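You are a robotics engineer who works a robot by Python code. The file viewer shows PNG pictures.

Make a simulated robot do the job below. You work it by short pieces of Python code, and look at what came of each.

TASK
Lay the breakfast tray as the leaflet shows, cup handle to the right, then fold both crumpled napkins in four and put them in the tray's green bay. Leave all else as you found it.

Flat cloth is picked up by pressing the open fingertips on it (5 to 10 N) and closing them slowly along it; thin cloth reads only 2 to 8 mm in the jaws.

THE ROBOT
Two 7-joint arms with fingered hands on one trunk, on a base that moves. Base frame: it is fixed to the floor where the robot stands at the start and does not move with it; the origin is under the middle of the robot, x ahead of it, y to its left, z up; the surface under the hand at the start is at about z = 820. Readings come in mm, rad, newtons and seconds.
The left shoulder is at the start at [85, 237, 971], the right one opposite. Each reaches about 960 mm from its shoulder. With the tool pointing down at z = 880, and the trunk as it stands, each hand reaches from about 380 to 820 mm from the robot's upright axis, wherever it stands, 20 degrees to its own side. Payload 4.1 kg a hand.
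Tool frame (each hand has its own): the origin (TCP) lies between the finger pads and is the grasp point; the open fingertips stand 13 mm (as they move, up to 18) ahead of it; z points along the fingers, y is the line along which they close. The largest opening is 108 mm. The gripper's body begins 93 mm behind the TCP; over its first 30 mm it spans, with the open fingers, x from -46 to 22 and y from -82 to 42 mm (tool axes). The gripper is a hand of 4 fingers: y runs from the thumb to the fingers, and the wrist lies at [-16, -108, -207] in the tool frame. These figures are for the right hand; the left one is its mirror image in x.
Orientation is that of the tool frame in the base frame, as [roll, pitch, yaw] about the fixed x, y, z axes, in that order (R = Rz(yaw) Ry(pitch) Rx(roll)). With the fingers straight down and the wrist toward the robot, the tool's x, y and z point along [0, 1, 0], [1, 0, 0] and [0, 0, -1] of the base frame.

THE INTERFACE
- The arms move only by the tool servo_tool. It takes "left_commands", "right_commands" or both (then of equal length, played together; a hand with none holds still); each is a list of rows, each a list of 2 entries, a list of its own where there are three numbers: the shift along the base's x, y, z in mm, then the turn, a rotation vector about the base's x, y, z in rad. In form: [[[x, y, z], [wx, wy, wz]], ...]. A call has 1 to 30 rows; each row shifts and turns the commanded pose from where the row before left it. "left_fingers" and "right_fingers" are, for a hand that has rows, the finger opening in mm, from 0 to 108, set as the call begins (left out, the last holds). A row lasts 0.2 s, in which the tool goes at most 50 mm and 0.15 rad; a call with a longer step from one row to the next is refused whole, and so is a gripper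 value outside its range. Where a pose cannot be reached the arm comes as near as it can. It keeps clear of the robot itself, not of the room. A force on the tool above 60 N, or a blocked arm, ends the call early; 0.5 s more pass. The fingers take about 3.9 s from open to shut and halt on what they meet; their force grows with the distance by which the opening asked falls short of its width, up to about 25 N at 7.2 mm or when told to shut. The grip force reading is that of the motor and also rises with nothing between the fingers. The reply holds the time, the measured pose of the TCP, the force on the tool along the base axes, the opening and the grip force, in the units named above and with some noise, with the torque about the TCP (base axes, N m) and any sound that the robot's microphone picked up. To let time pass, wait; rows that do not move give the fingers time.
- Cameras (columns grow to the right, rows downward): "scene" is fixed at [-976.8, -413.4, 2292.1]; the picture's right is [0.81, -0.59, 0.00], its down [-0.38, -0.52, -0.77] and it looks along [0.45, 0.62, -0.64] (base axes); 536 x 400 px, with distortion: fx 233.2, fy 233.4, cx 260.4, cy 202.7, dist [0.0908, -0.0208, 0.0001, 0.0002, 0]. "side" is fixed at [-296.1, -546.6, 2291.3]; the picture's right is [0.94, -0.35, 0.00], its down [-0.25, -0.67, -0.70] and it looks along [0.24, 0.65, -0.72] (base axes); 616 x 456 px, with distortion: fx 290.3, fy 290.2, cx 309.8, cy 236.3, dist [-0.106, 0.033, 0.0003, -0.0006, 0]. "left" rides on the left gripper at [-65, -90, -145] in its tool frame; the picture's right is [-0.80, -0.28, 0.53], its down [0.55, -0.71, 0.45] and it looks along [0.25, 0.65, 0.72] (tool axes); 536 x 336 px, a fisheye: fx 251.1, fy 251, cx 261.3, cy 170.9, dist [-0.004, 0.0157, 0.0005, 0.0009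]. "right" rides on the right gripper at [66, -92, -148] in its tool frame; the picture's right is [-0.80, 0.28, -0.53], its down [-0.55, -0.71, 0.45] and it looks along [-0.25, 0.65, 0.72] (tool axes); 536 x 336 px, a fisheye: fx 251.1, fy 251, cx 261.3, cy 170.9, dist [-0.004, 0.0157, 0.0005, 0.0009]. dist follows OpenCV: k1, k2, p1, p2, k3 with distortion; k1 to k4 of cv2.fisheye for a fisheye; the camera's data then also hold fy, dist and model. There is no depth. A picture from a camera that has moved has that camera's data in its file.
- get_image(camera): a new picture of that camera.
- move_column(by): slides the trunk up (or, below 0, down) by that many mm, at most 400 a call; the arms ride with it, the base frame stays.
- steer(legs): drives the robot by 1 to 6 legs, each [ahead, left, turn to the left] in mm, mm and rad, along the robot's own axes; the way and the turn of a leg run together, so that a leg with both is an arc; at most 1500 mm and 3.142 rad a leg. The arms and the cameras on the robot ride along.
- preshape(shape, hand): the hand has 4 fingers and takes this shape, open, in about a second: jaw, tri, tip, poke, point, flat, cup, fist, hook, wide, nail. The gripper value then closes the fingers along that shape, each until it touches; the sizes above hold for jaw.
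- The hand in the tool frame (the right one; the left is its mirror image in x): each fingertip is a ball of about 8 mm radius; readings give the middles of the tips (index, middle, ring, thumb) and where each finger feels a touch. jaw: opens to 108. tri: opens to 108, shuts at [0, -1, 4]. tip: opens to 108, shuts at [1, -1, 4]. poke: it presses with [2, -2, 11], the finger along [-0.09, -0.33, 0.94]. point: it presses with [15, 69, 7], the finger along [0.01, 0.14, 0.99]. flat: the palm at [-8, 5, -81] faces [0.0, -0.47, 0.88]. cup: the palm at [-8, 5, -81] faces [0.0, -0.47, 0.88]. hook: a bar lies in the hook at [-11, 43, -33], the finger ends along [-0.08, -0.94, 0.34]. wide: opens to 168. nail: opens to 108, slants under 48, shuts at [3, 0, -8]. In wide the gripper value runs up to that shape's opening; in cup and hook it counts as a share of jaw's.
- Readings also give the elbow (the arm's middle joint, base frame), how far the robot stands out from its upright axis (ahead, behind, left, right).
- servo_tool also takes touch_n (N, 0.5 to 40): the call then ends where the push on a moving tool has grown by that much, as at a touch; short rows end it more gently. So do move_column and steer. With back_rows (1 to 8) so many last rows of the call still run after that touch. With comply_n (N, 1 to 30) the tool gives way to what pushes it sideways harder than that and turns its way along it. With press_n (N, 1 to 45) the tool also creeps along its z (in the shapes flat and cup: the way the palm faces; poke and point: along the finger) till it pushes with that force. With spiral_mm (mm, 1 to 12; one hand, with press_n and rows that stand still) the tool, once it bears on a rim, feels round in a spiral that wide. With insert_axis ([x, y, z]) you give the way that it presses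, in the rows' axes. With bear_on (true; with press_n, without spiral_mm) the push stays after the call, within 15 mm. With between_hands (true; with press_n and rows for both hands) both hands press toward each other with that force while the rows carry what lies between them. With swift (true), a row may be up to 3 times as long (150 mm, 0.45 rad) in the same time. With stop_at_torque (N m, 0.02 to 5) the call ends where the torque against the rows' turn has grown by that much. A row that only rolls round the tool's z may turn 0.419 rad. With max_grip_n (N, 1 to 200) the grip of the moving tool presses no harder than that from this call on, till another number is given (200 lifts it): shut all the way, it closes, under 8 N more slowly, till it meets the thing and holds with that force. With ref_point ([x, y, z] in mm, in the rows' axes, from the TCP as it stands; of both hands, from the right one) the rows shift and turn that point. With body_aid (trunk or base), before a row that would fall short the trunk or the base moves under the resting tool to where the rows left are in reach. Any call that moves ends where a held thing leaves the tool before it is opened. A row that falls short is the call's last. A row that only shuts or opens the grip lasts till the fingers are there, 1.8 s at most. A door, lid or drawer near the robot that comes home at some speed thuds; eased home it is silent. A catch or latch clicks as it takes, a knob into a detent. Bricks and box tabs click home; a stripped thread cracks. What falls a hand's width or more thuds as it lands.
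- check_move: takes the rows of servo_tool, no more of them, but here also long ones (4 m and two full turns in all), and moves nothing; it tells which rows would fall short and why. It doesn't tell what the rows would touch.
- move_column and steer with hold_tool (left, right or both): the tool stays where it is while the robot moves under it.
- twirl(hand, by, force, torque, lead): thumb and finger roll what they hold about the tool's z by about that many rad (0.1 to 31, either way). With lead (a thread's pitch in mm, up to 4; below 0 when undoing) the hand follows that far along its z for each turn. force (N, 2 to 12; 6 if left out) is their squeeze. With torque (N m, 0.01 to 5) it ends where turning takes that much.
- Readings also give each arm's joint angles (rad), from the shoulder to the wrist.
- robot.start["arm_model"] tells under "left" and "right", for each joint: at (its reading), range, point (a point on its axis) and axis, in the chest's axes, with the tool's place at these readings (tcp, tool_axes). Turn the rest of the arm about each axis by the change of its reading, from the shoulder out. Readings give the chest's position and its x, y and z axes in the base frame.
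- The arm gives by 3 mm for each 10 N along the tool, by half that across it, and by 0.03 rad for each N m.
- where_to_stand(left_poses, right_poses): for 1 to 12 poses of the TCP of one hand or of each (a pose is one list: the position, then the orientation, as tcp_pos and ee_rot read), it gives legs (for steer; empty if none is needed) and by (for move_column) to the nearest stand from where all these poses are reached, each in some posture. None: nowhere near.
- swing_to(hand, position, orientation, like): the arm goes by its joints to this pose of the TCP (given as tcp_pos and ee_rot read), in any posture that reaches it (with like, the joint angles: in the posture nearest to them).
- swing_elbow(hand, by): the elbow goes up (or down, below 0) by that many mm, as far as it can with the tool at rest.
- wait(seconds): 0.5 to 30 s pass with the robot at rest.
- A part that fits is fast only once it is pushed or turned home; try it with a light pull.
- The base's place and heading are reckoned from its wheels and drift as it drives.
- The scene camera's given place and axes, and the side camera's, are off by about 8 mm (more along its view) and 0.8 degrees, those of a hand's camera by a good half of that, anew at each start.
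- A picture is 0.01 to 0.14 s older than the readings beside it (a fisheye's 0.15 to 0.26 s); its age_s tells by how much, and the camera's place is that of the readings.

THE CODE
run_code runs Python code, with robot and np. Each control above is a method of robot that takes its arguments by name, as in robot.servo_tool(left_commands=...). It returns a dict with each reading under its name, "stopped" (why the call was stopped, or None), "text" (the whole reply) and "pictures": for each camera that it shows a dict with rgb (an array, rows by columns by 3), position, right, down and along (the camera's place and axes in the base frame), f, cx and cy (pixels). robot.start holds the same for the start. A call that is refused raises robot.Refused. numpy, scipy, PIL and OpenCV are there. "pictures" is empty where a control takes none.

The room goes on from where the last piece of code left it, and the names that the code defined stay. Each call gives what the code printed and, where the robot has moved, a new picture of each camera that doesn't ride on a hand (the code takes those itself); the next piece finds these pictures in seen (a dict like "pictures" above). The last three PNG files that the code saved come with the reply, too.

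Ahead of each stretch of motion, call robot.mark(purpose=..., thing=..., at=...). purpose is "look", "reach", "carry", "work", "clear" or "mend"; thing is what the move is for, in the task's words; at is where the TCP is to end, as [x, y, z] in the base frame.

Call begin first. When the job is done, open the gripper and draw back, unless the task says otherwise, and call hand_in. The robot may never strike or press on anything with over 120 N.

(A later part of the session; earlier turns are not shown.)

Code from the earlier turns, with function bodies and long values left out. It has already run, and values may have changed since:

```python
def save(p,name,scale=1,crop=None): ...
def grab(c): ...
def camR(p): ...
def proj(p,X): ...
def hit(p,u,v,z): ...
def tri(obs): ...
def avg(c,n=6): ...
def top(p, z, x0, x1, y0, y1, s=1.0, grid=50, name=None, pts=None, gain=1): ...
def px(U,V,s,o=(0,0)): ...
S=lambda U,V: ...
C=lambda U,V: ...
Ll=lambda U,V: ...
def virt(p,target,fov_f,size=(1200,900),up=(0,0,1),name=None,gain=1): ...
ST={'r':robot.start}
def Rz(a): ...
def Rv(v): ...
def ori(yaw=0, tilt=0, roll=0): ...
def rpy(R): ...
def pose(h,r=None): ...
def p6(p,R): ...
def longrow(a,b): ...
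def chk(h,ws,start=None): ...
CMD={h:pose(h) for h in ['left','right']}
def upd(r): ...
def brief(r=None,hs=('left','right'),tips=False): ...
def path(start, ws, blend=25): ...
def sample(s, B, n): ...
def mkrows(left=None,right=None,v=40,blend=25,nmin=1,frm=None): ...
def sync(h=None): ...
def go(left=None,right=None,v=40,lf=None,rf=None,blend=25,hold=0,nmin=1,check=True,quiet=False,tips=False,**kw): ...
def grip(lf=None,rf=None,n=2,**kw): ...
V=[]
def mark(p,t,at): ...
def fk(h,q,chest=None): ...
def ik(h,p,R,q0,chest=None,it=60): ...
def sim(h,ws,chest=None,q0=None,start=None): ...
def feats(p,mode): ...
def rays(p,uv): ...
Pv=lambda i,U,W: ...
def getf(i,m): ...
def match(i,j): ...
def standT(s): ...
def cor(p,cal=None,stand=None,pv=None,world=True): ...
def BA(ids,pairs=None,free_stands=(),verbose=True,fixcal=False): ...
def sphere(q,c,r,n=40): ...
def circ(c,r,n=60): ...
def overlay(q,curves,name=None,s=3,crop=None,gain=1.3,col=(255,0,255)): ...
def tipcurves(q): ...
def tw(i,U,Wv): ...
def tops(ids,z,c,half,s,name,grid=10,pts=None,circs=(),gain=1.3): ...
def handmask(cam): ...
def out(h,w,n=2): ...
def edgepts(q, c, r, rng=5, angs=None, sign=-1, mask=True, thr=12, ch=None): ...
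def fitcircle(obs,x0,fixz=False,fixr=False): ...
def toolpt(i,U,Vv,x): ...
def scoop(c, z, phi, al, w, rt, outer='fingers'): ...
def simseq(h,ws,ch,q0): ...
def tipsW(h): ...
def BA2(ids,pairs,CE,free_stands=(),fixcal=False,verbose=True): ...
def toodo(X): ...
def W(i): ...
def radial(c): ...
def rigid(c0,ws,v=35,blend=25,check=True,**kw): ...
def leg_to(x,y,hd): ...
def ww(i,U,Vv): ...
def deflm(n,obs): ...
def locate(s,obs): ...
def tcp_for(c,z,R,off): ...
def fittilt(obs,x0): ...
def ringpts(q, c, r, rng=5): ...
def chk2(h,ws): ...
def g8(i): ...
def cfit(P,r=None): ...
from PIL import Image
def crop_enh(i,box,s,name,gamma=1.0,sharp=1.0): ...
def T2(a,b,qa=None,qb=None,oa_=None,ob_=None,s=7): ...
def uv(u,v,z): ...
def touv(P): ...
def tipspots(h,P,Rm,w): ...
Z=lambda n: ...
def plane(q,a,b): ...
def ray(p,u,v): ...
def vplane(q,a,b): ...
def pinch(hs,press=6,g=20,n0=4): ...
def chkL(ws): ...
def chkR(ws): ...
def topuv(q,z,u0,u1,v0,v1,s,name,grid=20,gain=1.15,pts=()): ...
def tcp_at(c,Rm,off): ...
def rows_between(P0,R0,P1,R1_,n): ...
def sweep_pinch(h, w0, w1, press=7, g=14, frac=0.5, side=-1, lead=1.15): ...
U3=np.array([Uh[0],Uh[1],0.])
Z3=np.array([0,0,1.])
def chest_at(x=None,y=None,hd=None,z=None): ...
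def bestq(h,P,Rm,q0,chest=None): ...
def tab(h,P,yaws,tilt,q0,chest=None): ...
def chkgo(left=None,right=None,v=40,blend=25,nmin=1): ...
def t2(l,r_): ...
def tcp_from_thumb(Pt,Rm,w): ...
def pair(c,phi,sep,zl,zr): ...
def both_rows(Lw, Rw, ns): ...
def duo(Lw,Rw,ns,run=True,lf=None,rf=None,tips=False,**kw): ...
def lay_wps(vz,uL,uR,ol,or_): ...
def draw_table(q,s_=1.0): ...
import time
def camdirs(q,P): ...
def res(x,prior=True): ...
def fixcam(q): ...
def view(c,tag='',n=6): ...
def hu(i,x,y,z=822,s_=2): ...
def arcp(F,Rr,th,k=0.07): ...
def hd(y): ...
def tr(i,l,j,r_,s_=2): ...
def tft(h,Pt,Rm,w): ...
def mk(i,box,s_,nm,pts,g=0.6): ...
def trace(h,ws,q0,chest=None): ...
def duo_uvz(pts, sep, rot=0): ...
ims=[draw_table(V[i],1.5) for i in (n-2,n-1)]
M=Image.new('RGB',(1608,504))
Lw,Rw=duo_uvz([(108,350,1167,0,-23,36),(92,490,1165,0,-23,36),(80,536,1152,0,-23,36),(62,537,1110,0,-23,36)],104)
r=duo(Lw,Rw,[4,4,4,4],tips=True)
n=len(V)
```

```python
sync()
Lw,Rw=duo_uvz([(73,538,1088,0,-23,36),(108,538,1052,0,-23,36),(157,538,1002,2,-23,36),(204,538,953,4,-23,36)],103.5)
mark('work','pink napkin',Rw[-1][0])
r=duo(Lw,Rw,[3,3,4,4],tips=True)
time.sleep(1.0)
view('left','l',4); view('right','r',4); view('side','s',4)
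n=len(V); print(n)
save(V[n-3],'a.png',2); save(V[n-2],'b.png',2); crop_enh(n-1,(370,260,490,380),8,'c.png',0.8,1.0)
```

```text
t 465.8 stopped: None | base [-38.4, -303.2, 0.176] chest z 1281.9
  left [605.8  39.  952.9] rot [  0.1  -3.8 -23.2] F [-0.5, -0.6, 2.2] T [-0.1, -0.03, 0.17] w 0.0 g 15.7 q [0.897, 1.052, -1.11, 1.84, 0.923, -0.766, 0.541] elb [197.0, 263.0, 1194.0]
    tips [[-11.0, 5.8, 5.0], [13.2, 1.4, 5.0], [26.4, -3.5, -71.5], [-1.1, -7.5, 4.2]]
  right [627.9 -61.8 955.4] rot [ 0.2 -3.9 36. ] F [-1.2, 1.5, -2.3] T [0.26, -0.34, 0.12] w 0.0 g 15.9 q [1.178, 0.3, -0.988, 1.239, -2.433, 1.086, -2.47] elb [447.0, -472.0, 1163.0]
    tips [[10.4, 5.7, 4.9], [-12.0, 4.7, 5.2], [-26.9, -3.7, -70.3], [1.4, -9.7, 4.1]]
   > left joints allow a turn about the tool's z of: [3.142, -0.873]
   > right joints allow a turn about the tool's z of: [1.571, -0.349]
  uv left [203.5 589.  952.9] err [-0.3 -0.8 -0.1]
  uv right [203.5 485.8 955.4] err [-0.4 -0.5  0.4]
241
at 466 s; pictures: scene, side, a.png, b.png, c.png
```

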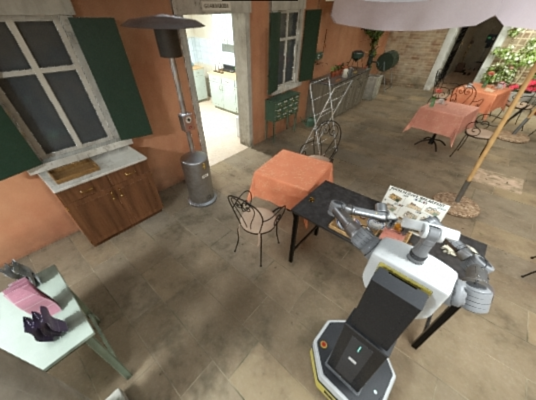

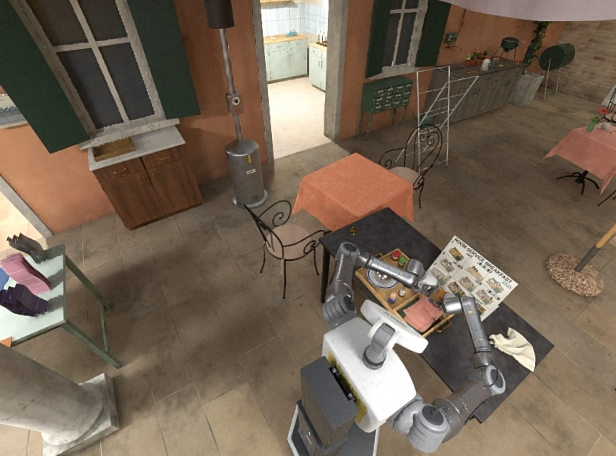

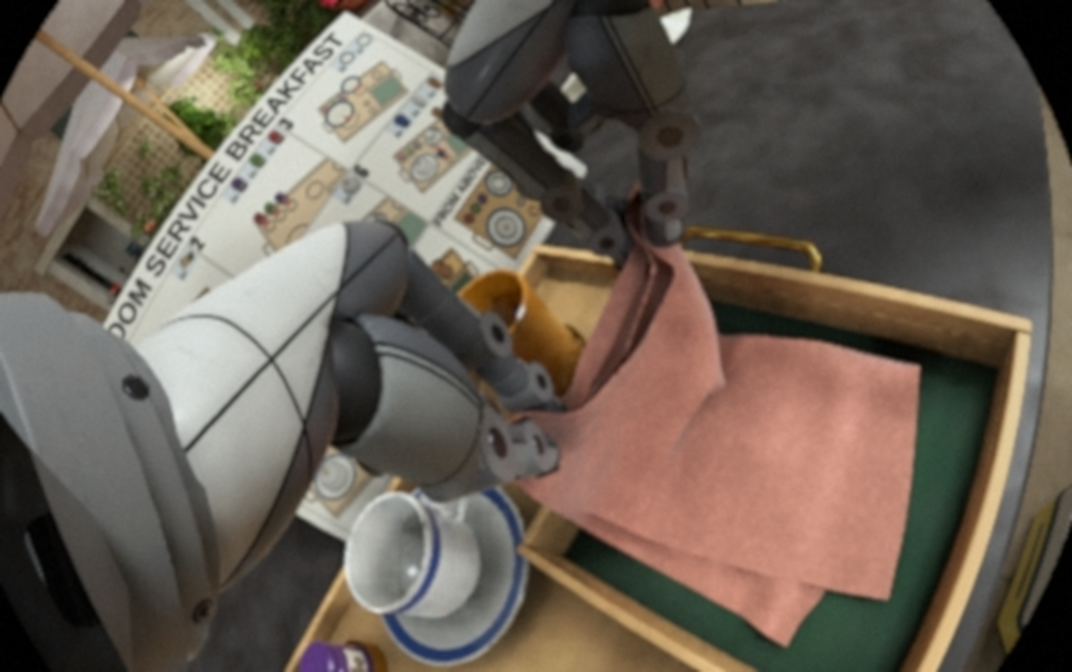

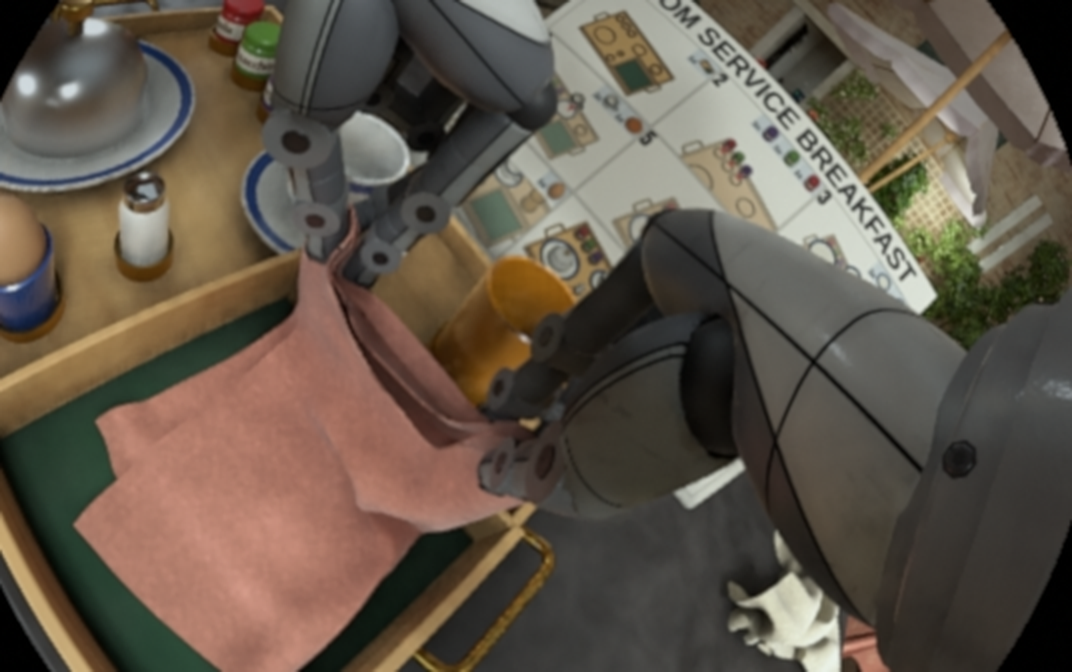

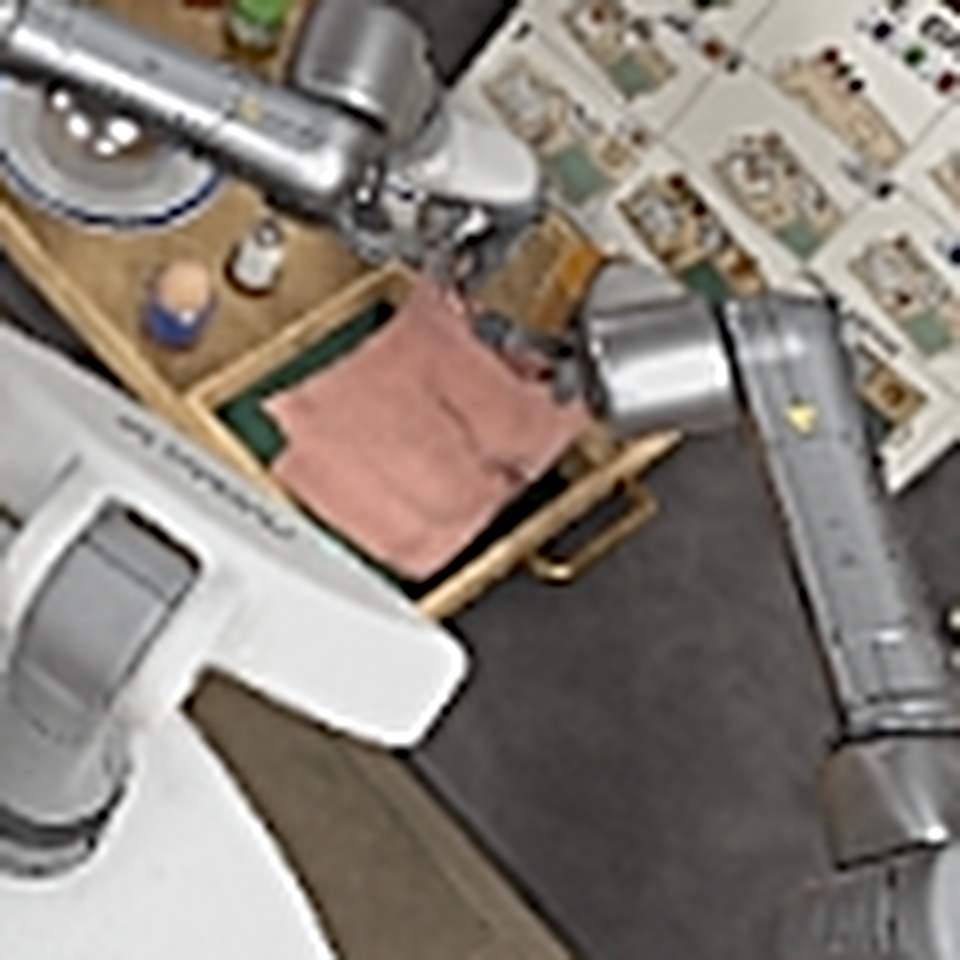

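```python
print('C',tr(238,(786,647),239,(96,421)),'B',tr(238,(889,599),239,(75,524)),'fold',hu(238,921,366,833))
a_=topuv(V[238],832,10,270,420,670,3,None); b_=topuv(V[239],832,10,270,420,670,3,None)
Image.fromarray(np.hstack([a_,b_])).save('a.png')
```

```text
C (array([ 92.4, 622.4, 825.8]), np.float64(0.1)) B (array([ 55.9, 580.7, 828. ]), np.float64(0.4)) fold [ 79.4 460.7 833. ]
at 466 s; pictures: a.png
```

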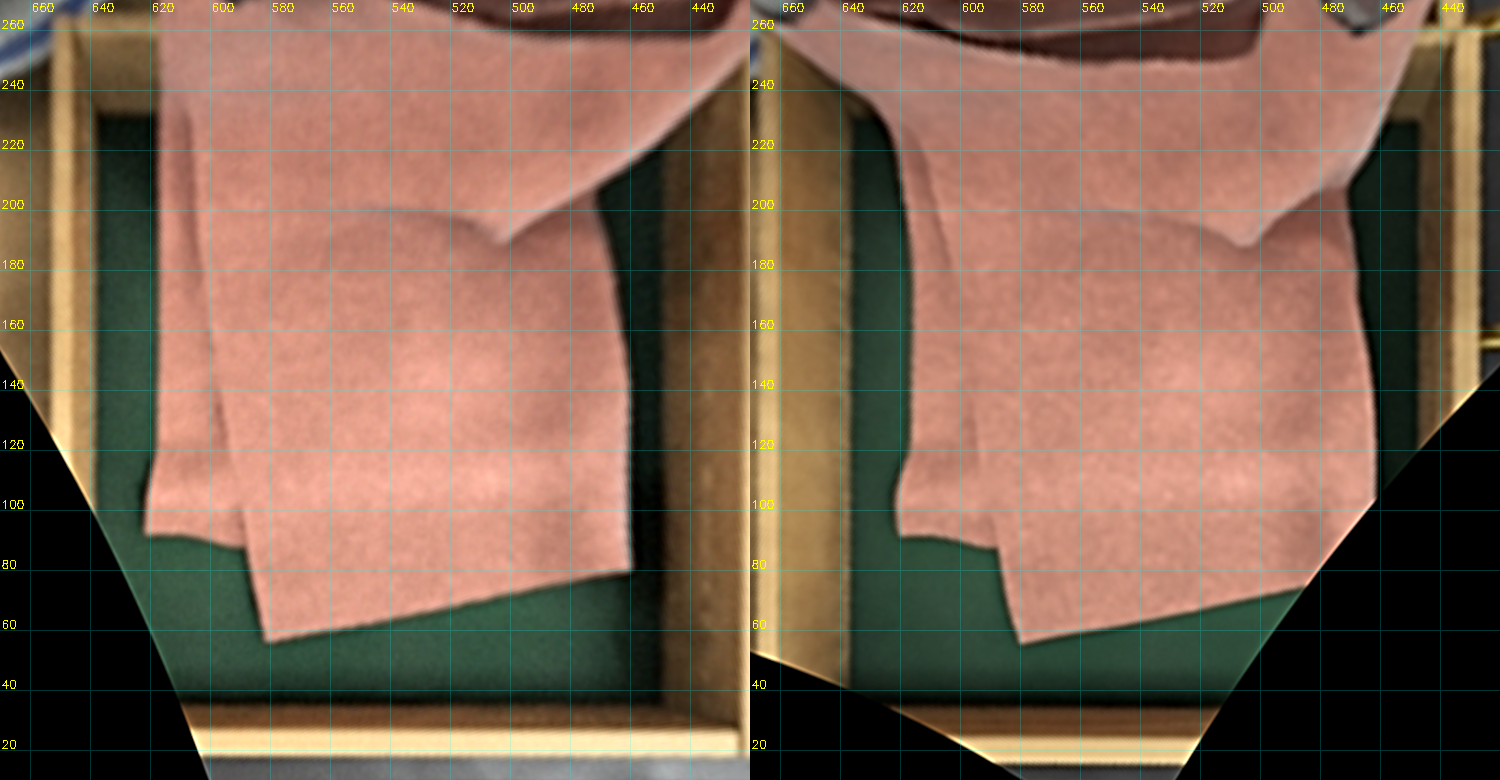

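```python
sync()
pts1=[(165,538,1020,2,-23,36),(140,536,1120,0,-23,36),(150,490,1163,0,-23,36),(220,350,1165,0,-23,36),(280,245,1140,0,-23,36),(283,230,1100,0,-23,36)]
Lw,Rw=duo_uvz(pts1,103.5)
duo(Lw,Rw,[3,3,3,4,4,3],run=False)
pts2=[(268,230,1080,0,-23,36),(220,230,1042,4,-22,37),(150,230,973,12,-20,38),(80,230,905,20,-17,40),(30,230,858,25,-15,41),(5,230,837,27,-14,42)]
L2,R2=duo_uvz(pts2,103.5)
print(trace('left',L2,np.array(ST['r']['left_joint angles']))); print(trace('right',R2,np.array([1.11, 0.993, -0.614, 1.792, -1.915, 1.438, -2.7])))
```

```text
n 20 {'left': (np.float64(47.5), np.float64(0.012)), 'right': (np.float64(47.5), np.float64(0.012))} sep [103, 103, 103, 103, 103, 103, 103, 103, 103, 103, 103, 103, 103, 103, 103, 103, 103, 103, 103, 103, 103]
right hand would fall short: row 16, 17, 18 (row 16: joint 7 at its end (1 is at the shoulder); short by 13.0 mm and 0.0 rad; another posture of the arm reaches the last pose; with body_aid the robot looks for a place from which the rows are in reach)
0.84(j2) 0.90(j2) 0.71(j4) 0.64(j4) 0.67(j4) 0.70(j4)
X7 0.16(j7) 0.64(j5) 0.38(j5) 0.24(j5) 0.20(j5)
at 466 s; pictures: scene, side
```

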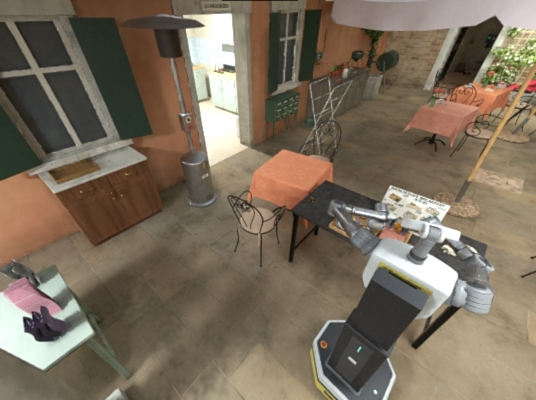

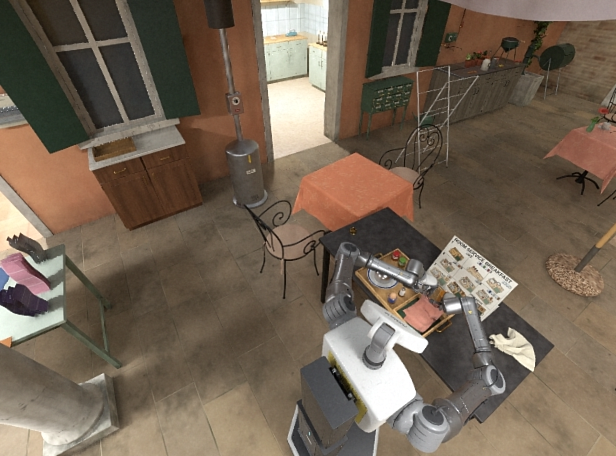

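```python
pts1=[(165,538,1020,2,-23,36),(140,536,1120,0,-25,34),(150,490,1163,0,-28,31),(215,360,1165,0,-34,26),(268,255,1140,0,-38,22),(276,232,1100,0,-38,22)]
Lw,Rw=duo_uvz(pts1,103.5)
mark('mend','pink napkin',Rw[-1][0])
r=duo(Lw,Rw,[3,3,3,4,4,3])
pts2=[(266,230,1080,0,-38,22),(220,230,1042,4,-34,26),(150,230,973,12,-27,33),(80,230,905,20,-20,39),(32,230,860,25,-16,41),(9,230,839,27,-14,42)]
L2,R2=duo_uvz(pts2,103.5)
mark('mend','pink napkin',R2[-1][0])
r=duo(L2,R2,[2,3,3,3,3,3],tips=True)
time.sleep(0.8)
view('left','l',5); view('right','r',5); view('side','s',5)
n=len(V); print(n)
save(V[n-3],'a.png',2); save(V[n-2],'b.png',2); crop_enh(n-1,(420,300,560,440),7,'c.png',0.8,1.0)
```

```text
t 470.7 stopped: None | base [-38.4, -303.2, 0.174] chest z 1281.6
  left [ 743.2 -245.9 1100.7] rot [  0.1  -0.3 -37.7] F [0.8, -2.3, 1.8] T [0.0, 0.13, 0.14] w 0.0 g 16.1 q [1.456, 0.428, -1.15, 1.248, 1.283, -1.019, 0.298] elb [383.0, 35.0, 1276.0]
  right [ 764.8 -346.5 1102. ] rot [-0.1 -0.1 21.9] F [-2.7, 3.7, -0.6] T [-0.09, -0.34, 0.02] w 0.0 g 16.3 q [1.197, 0.792, -0.752, 1.241, -2.096, 1.248, -2.772] elb [449.0, -647.0, 1242.0]
   > left joints allow a turn about the tool's z of: [0.698, -0.873]
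   > right joints allow a turn about the tool's z of: [1.92, -0.175]
  uv left [ 276.6  281.3 1100.7] err [ 1.1 -2.3  0.7]
  uv right [ 276.   178.4 1102. ] err [ 0.4 -1.8  0. ]
t 474.8 stopped: None | base [-38.4, -303.2, 0.174] chest z 1281.5
  left [ 481.9 -304.6  839.8] rot [ -0.1 -27.1 -14. ] F [1.5, 1.4, 4.5] T [0.01, 0.54, -0.21] w 0.0 g 16.1 q [0.503, 0.363, -1.379, 1.806, -0.548, -1.1, 1.396] elb [171.0, 68.0, 964.0]
    tips [[-10.5, 5.5, 5.3], [13.2, 1.4, 5.0], [26.4, -3.5, -71.5], [-1.6, -5.9, 3.7]]
  right [ 504.5 -406.4  840.7] rot [  0.3 -27.   41.7] F [-1.5, 1.9, -5.0] T [0.34, -0.61, -0.01] w 0.0 g 16.2 q [0.171, 1.005, -0.644, 1.988, -2.738, 0.37, -2.606] elb [203.0, -820.0, 1070.0]
    tips [[10.4, 5.7, 4.9], [-12.0, 4.7, 5.2], [-26.9, -3.7, -70.3], [1.4, -9.7, 4.1]]
   > left joints allow a turn about the tool's z of: [3.142, -1.047]
   > right joints allow a turn about the tool's z of: [0.698, -1.745]
  uv left [  8.7 280.1 839.8] err [ 0.1 -1.7  0.8]
  uv right [  9.  175.8 840.7] err [ 0.5 -2.4 -0.3]
244
at 475 s; pictures: scene, side, a.png, b.png, c.png
```

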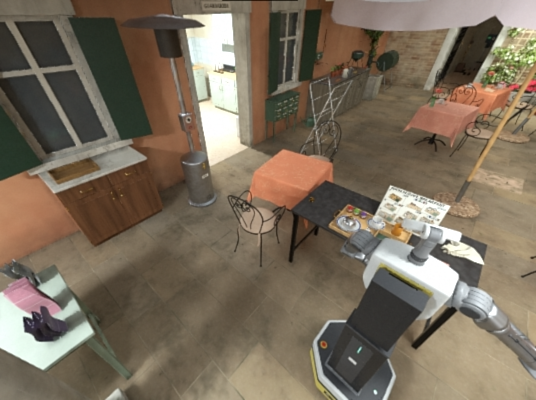

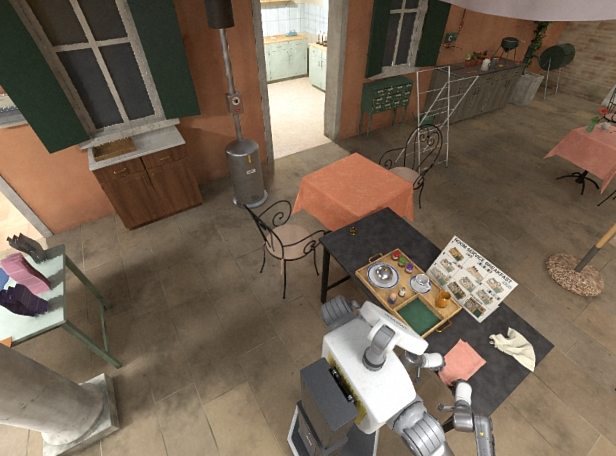

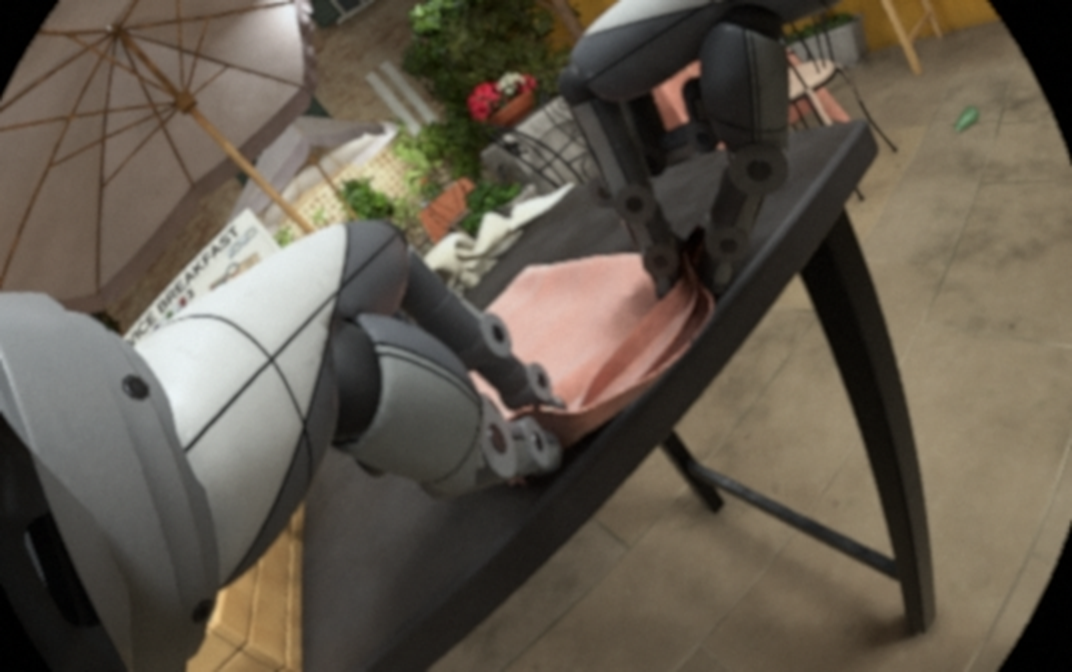

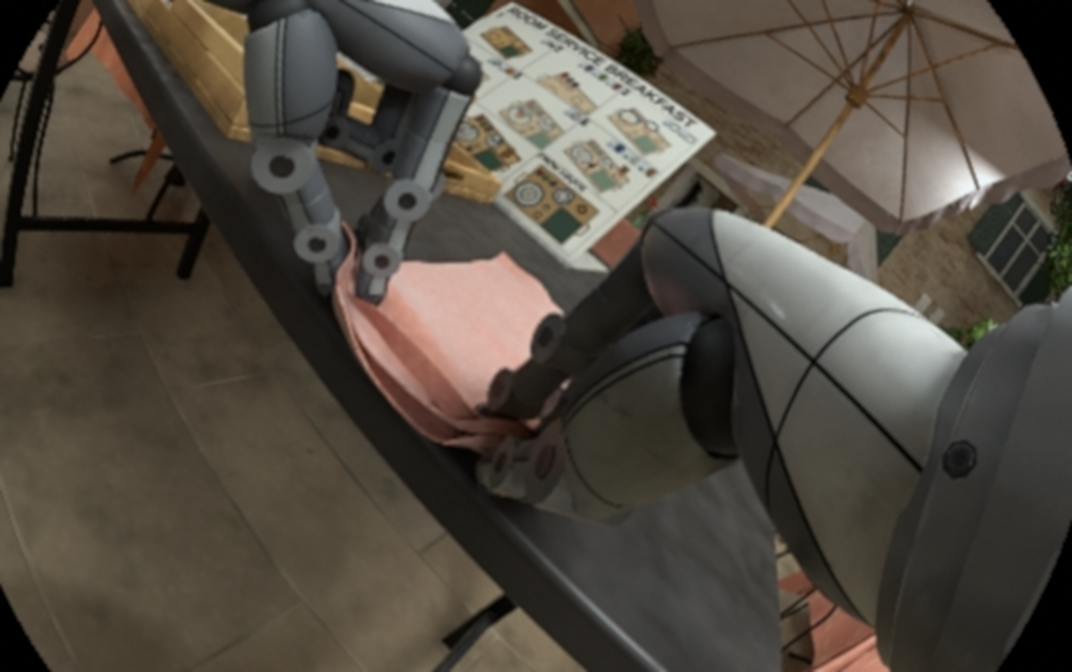

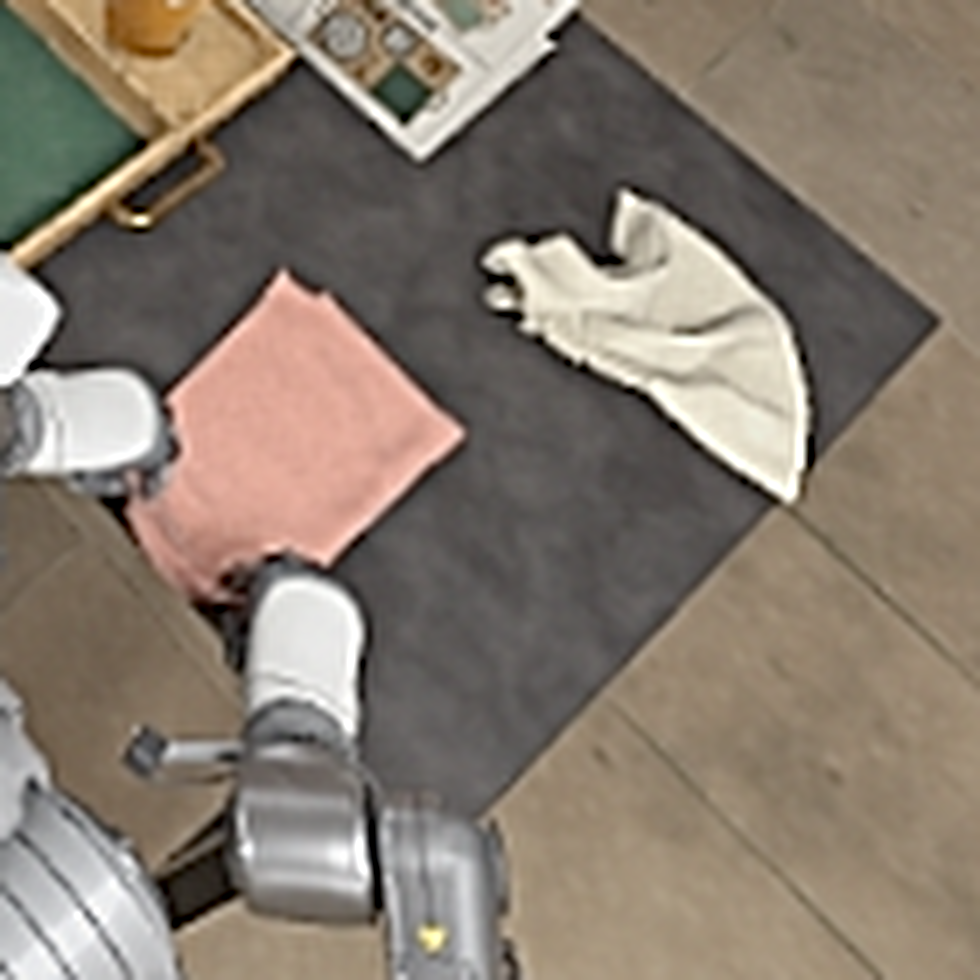

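```python
sync()
Pr,Rr_=CMD['right']
Rw=[(Pr+1*Z3,Rr_),(Pr+22*Z3-4*U3,Rr_),(uv(50,175,890),ori(38,20)),(uv(150,230,905),ori(30,8)),(uv(215,285,895),ori(25,0))]
duo(None,Rw,[3,2,2,3,4],run=False)
mark('mend','pink napkin',Rw[-1][0])
r=duo(None,Rw,[3,2,2,3,4],rf=26,tips=True)
time.sleep(0.8)
view('left','l',8); view('right','r',5); view('side','s',5)
n=len(V); print(n)
save(V[n-3],'a.png',2); save(V[n-2],'b.png',2); topuv(V[n-2],822,-20,320,100,400,2.6,'c.png')
```

```text
n 14 {'right': (np.float64(47.9), np.float64(0.092))} sep None
every row is in reach
t 478.7 stopped: None | base [-38.4, -303.2, 0.174] chest z 1282.6
  right [ 682.8 -255.1  894.9] rot [-0.3 -0.2 25.2] F [-0.9, 1.5, -2.0] T [-0.37, -0.33, 0.02] w 26.2 g 0.1 q [0.922, 0.565, -0.826, 1.353, -2.449, 1.094, -2.574] elb [418.0, -604.0, 1113.0]
    tips [[8.9, 21.2, 3.8], [-9.2, 21.6, 3.9], [-26.9, -8.2, -60.3], [-1.1, -20.4, 3.4]]
   > right joints allow a turn about the tool's z of: [1.92, -0.349]
  uv right [215.6 285.3 894.9] err [ 0.5  0.4 -0.1]
247
at 479 s; pictures: scene, side, a.png, b.png, c.png
```

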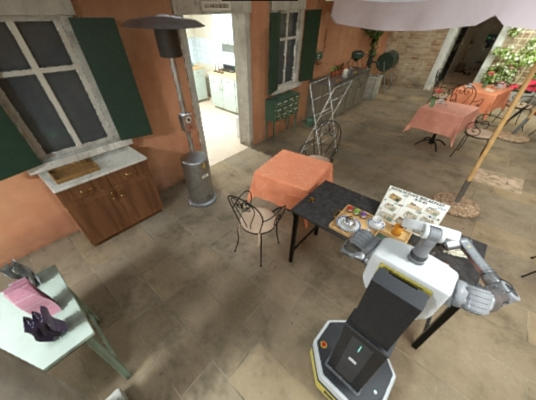

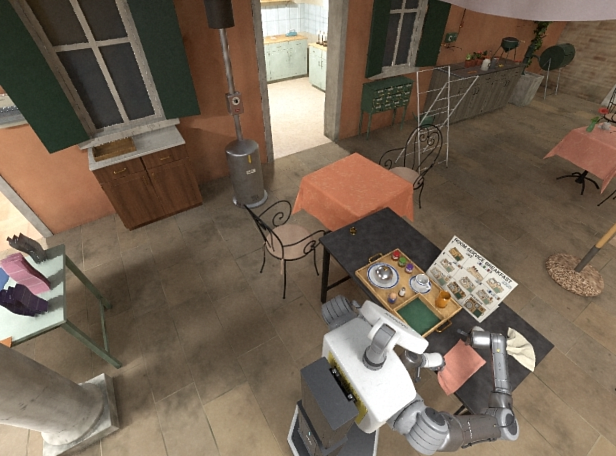

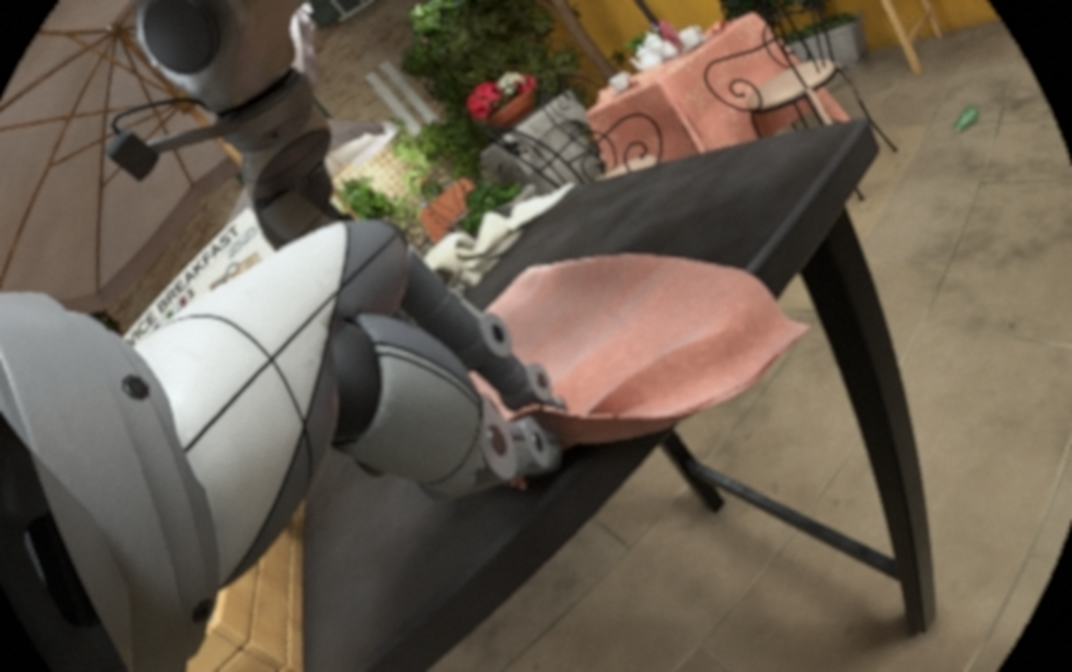

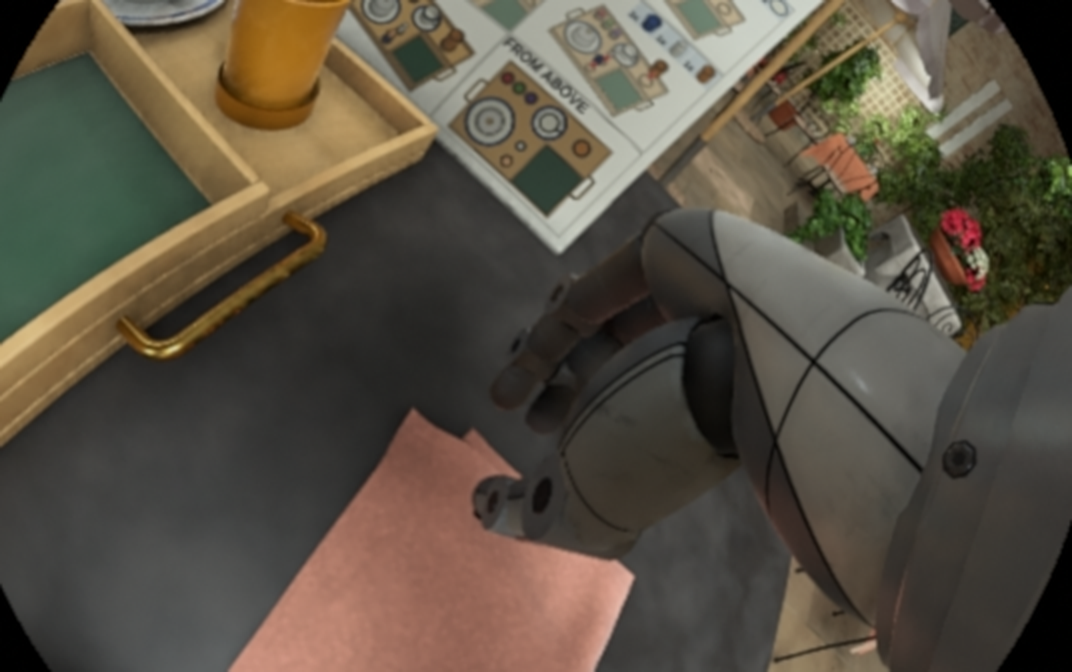

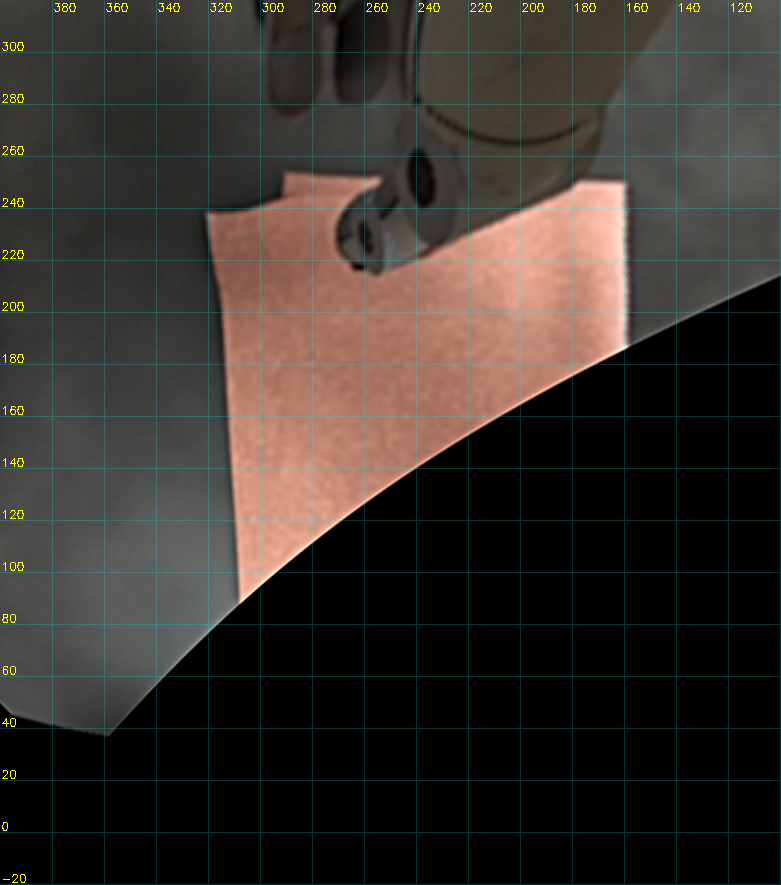

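```python
sync('right')
Ra=ori(24,-14); FT26=np.array([0,21.4,3.8])
Pa=uv(226,307,835)-Ra@FT26
mark('mend','pink napkin',Pa)
r=go(right=[(Pa+20*Z3,Ra),(Pa,Ra)],v=22,quiet=True)
r=upd(robot.servo_tool(right_commands=Z(4),press_n=10,bear_on=True)); brief(r,['right'],True); sync('right')
print([np.round(touv(t),1) for t in tipsW('right')])
r=upd(robot.servo_tool(left_commands=Z(3),left_fingers=0,max_grip_n=2.5)); brief(r,['left','right'],True)
view('left','l',8); view('right','r',5)
n=len(V); print(n)
crop_enh(n-2,(210,110,410,290),5,'a.png',0.7,1.2); save(V[n-1],'b.png',2)
```

```text
t 482.6 stopped: None | base [-38.3, -303.2, 0.174] chest z 1282.7
  right [ 668.5 -239.7  837.1] rot [-0.1 13.4 23.9] F [-0.9, -0.1, 11.2] T [-0.02, -0.59, -0.03] w 23.2 g 0.1 q [0.976, 0.424, -0.873, 1.047, -2.328, 1.148, -2.69] elb [425.0, -545.0, 1110.0]
    tips [[9.1, 17.0, 4.7], [-8.6, 20.3, 3.7], [-26.9, -8.2, -60.3], [-0.9, -21.0, 2.9]]
   > left_mean force: [1.89, 3.91, 3.95]
   > right_mean force: [-1.21, 0.19, 6.16]
   > right_still pressing with: 10
   > right joints allow a turn about the tool's z of: [1.396, -0.175]
[array([218.3, 315.4, 828.6]), array([225.2, 298.7, 828.8]), array([216.1, 278.3, 897.7]), array([184.4, 298.3, 839.1])]
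t 484.5 stopped: None | base [-38.4, -303.2, 0.174] chest z 1282.6
  left [ 481.4 -304.9  839.3] rot [ -0.1 -27.1 -14. ] F [0.9, 2.3, 1.2] T [-0.09, 0.23, -0.24] w 0.0 g 2.4 q [0.501, 0.36, -1.381, 1.799, -0.552, -1.098, 1.398] elb [171.0, 66.0, 964.0]
    tips [[-11.3, 5.3, 5.3], [9.4, 1.7, 5.9], [26.8, -6.5, -64.7], [-1.2, -9.3, 5.6]]
  right [ 667.4 -240.1  838. ] rot [-0.1 13.4 24. ] F [-3.6, -1.8, 11.7] T [-0.04, -0.53, -0.01] w 24.8 g 0.2 q [0.976, 0.426, -0.873, 1.051, -2.328, 1.15, -2.688] elb [425.0, -546.0, 1110.0]
    tips [[8.6, 20.2, 3.7], [-8.6, 21.9, 4.1], [-26.9, -8.2, -60.3], [-0.5, -20.8, 3.2]]
   > left_mean force: [1.5, 3.88, 3.22]
   > right_mean force: [-2.94, -0.81, 11.8]
   > right_still pressing with: 10
   > left joints allow a turn about the tool's z of: [3.142, -1.047]
249
at 485 s; pictures: scene, side, a.png, b.png
```

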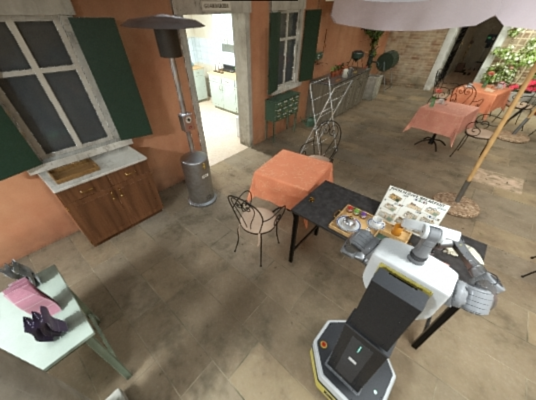

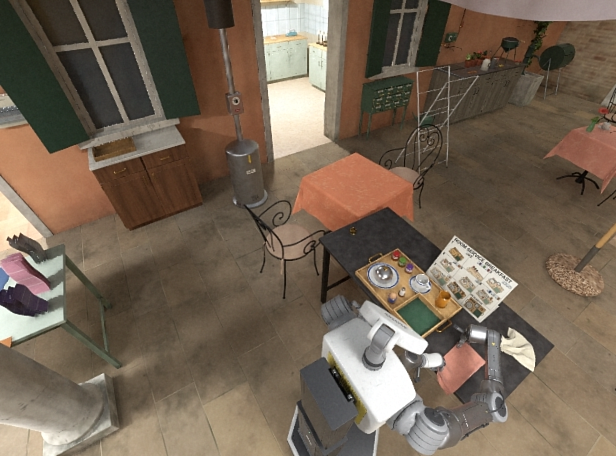

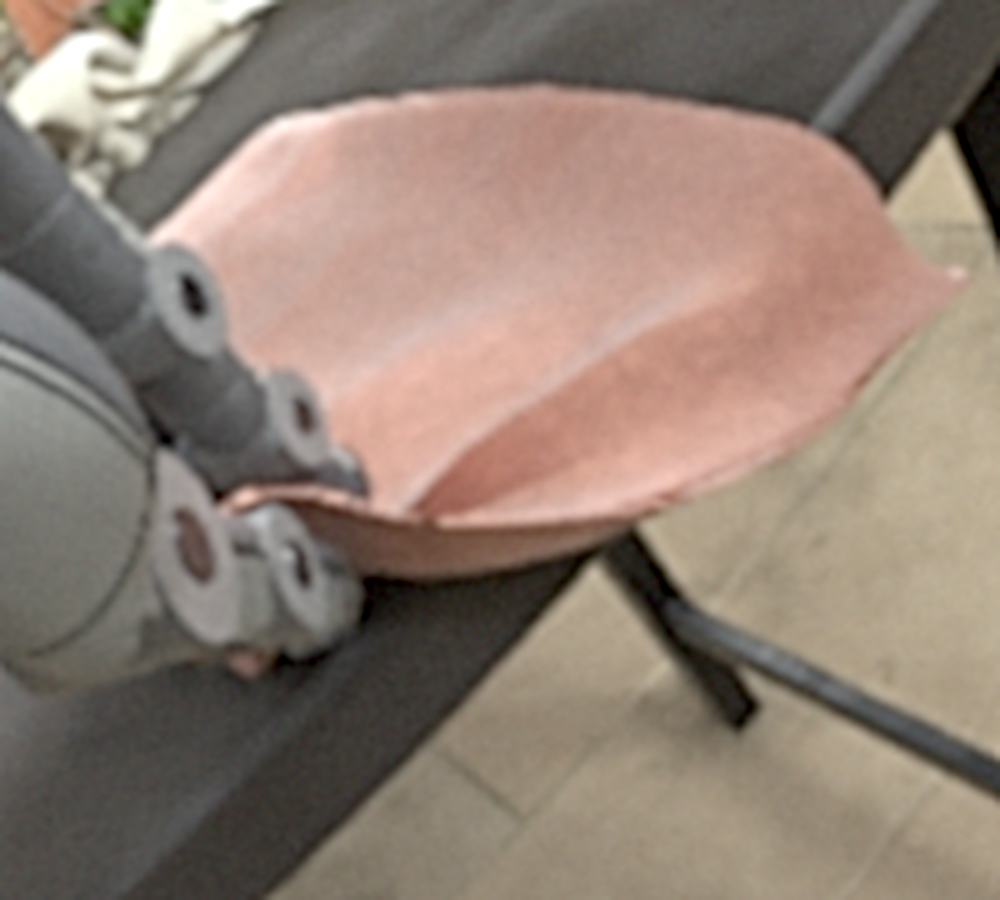

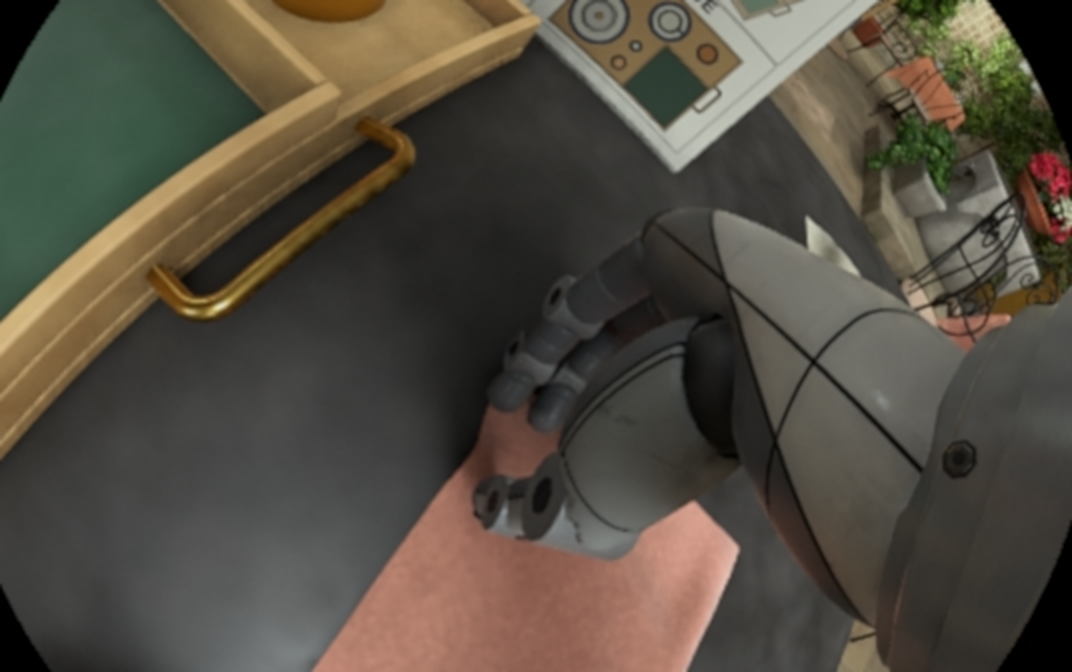

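```python
mark('mend','pink napkin',pose('left')[0]-24*U3)
rows=[[list(map(float,-4*U3)),[0,0,0]]]*6
r=upd(robot.servo_tool(left_commands=rows,touch_n=10)); brief(r,['left','right'],True); sync('left'); print(touv(pose('left')[0]))
time.sleep(0.6)
view('left','l',8); view('right','r',5); view('side','s',6)
n=len(V); print(n)
crop_enh(n-3,(210,110,410,290),5,'a.png',0.7,1.2); save(V[n-2],'b.png',2); crop_enh(n-1,(420,300,560,440),7,'c.png',0.8,1.0)
```

```text
t 486.3 stopped: None | base [-38.3, -303.1, 0.176] chest z 1280.9
  left [ 459.3 -309.4  839. ] rot [  0.  -27.2 -14. ] F [5.6, 4.1, 2.6] T [0.02, 0.55, -0.42] w 0.0 g 3.0 q [0.473, 0.358, -1.405, 1.841, -0.585, -1.141, 1.393] elb [160.0, 66.0, 956.0]
    tips [[-11.3, 5.3, 5.3], [7.6, 5.1, 6.8], [26.8, -6.5, -64.7], [-1.2, -9.3, 5.6]]
  right [ 667.9 -239.5  838.1] rot [-0.  13.4 24.1] F [-4.8, -0.3, 10.3] T [0.03, -0.51, 0.03] w 24.9 g 0.0 q [0.976, 0.428, -0.871, 1.056, -2.325, 1.154, -2.688] elb [426.0, -547.0, 1109.0]
    tips [[8.6, 20.2, 3.7], [-9.3, 20.8, 3.8], [-26.9, -8.2, -60.3], [-1.0, -22.1, 2.9]]
   > right_still pressing with: 10
   > left joints allow a turn about the tool's z of: [2.967, -1.047]
[-14.4 280.2 839. ]
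252
at 486 s; pictures: scene, side, a.png, b.png, c.png
```

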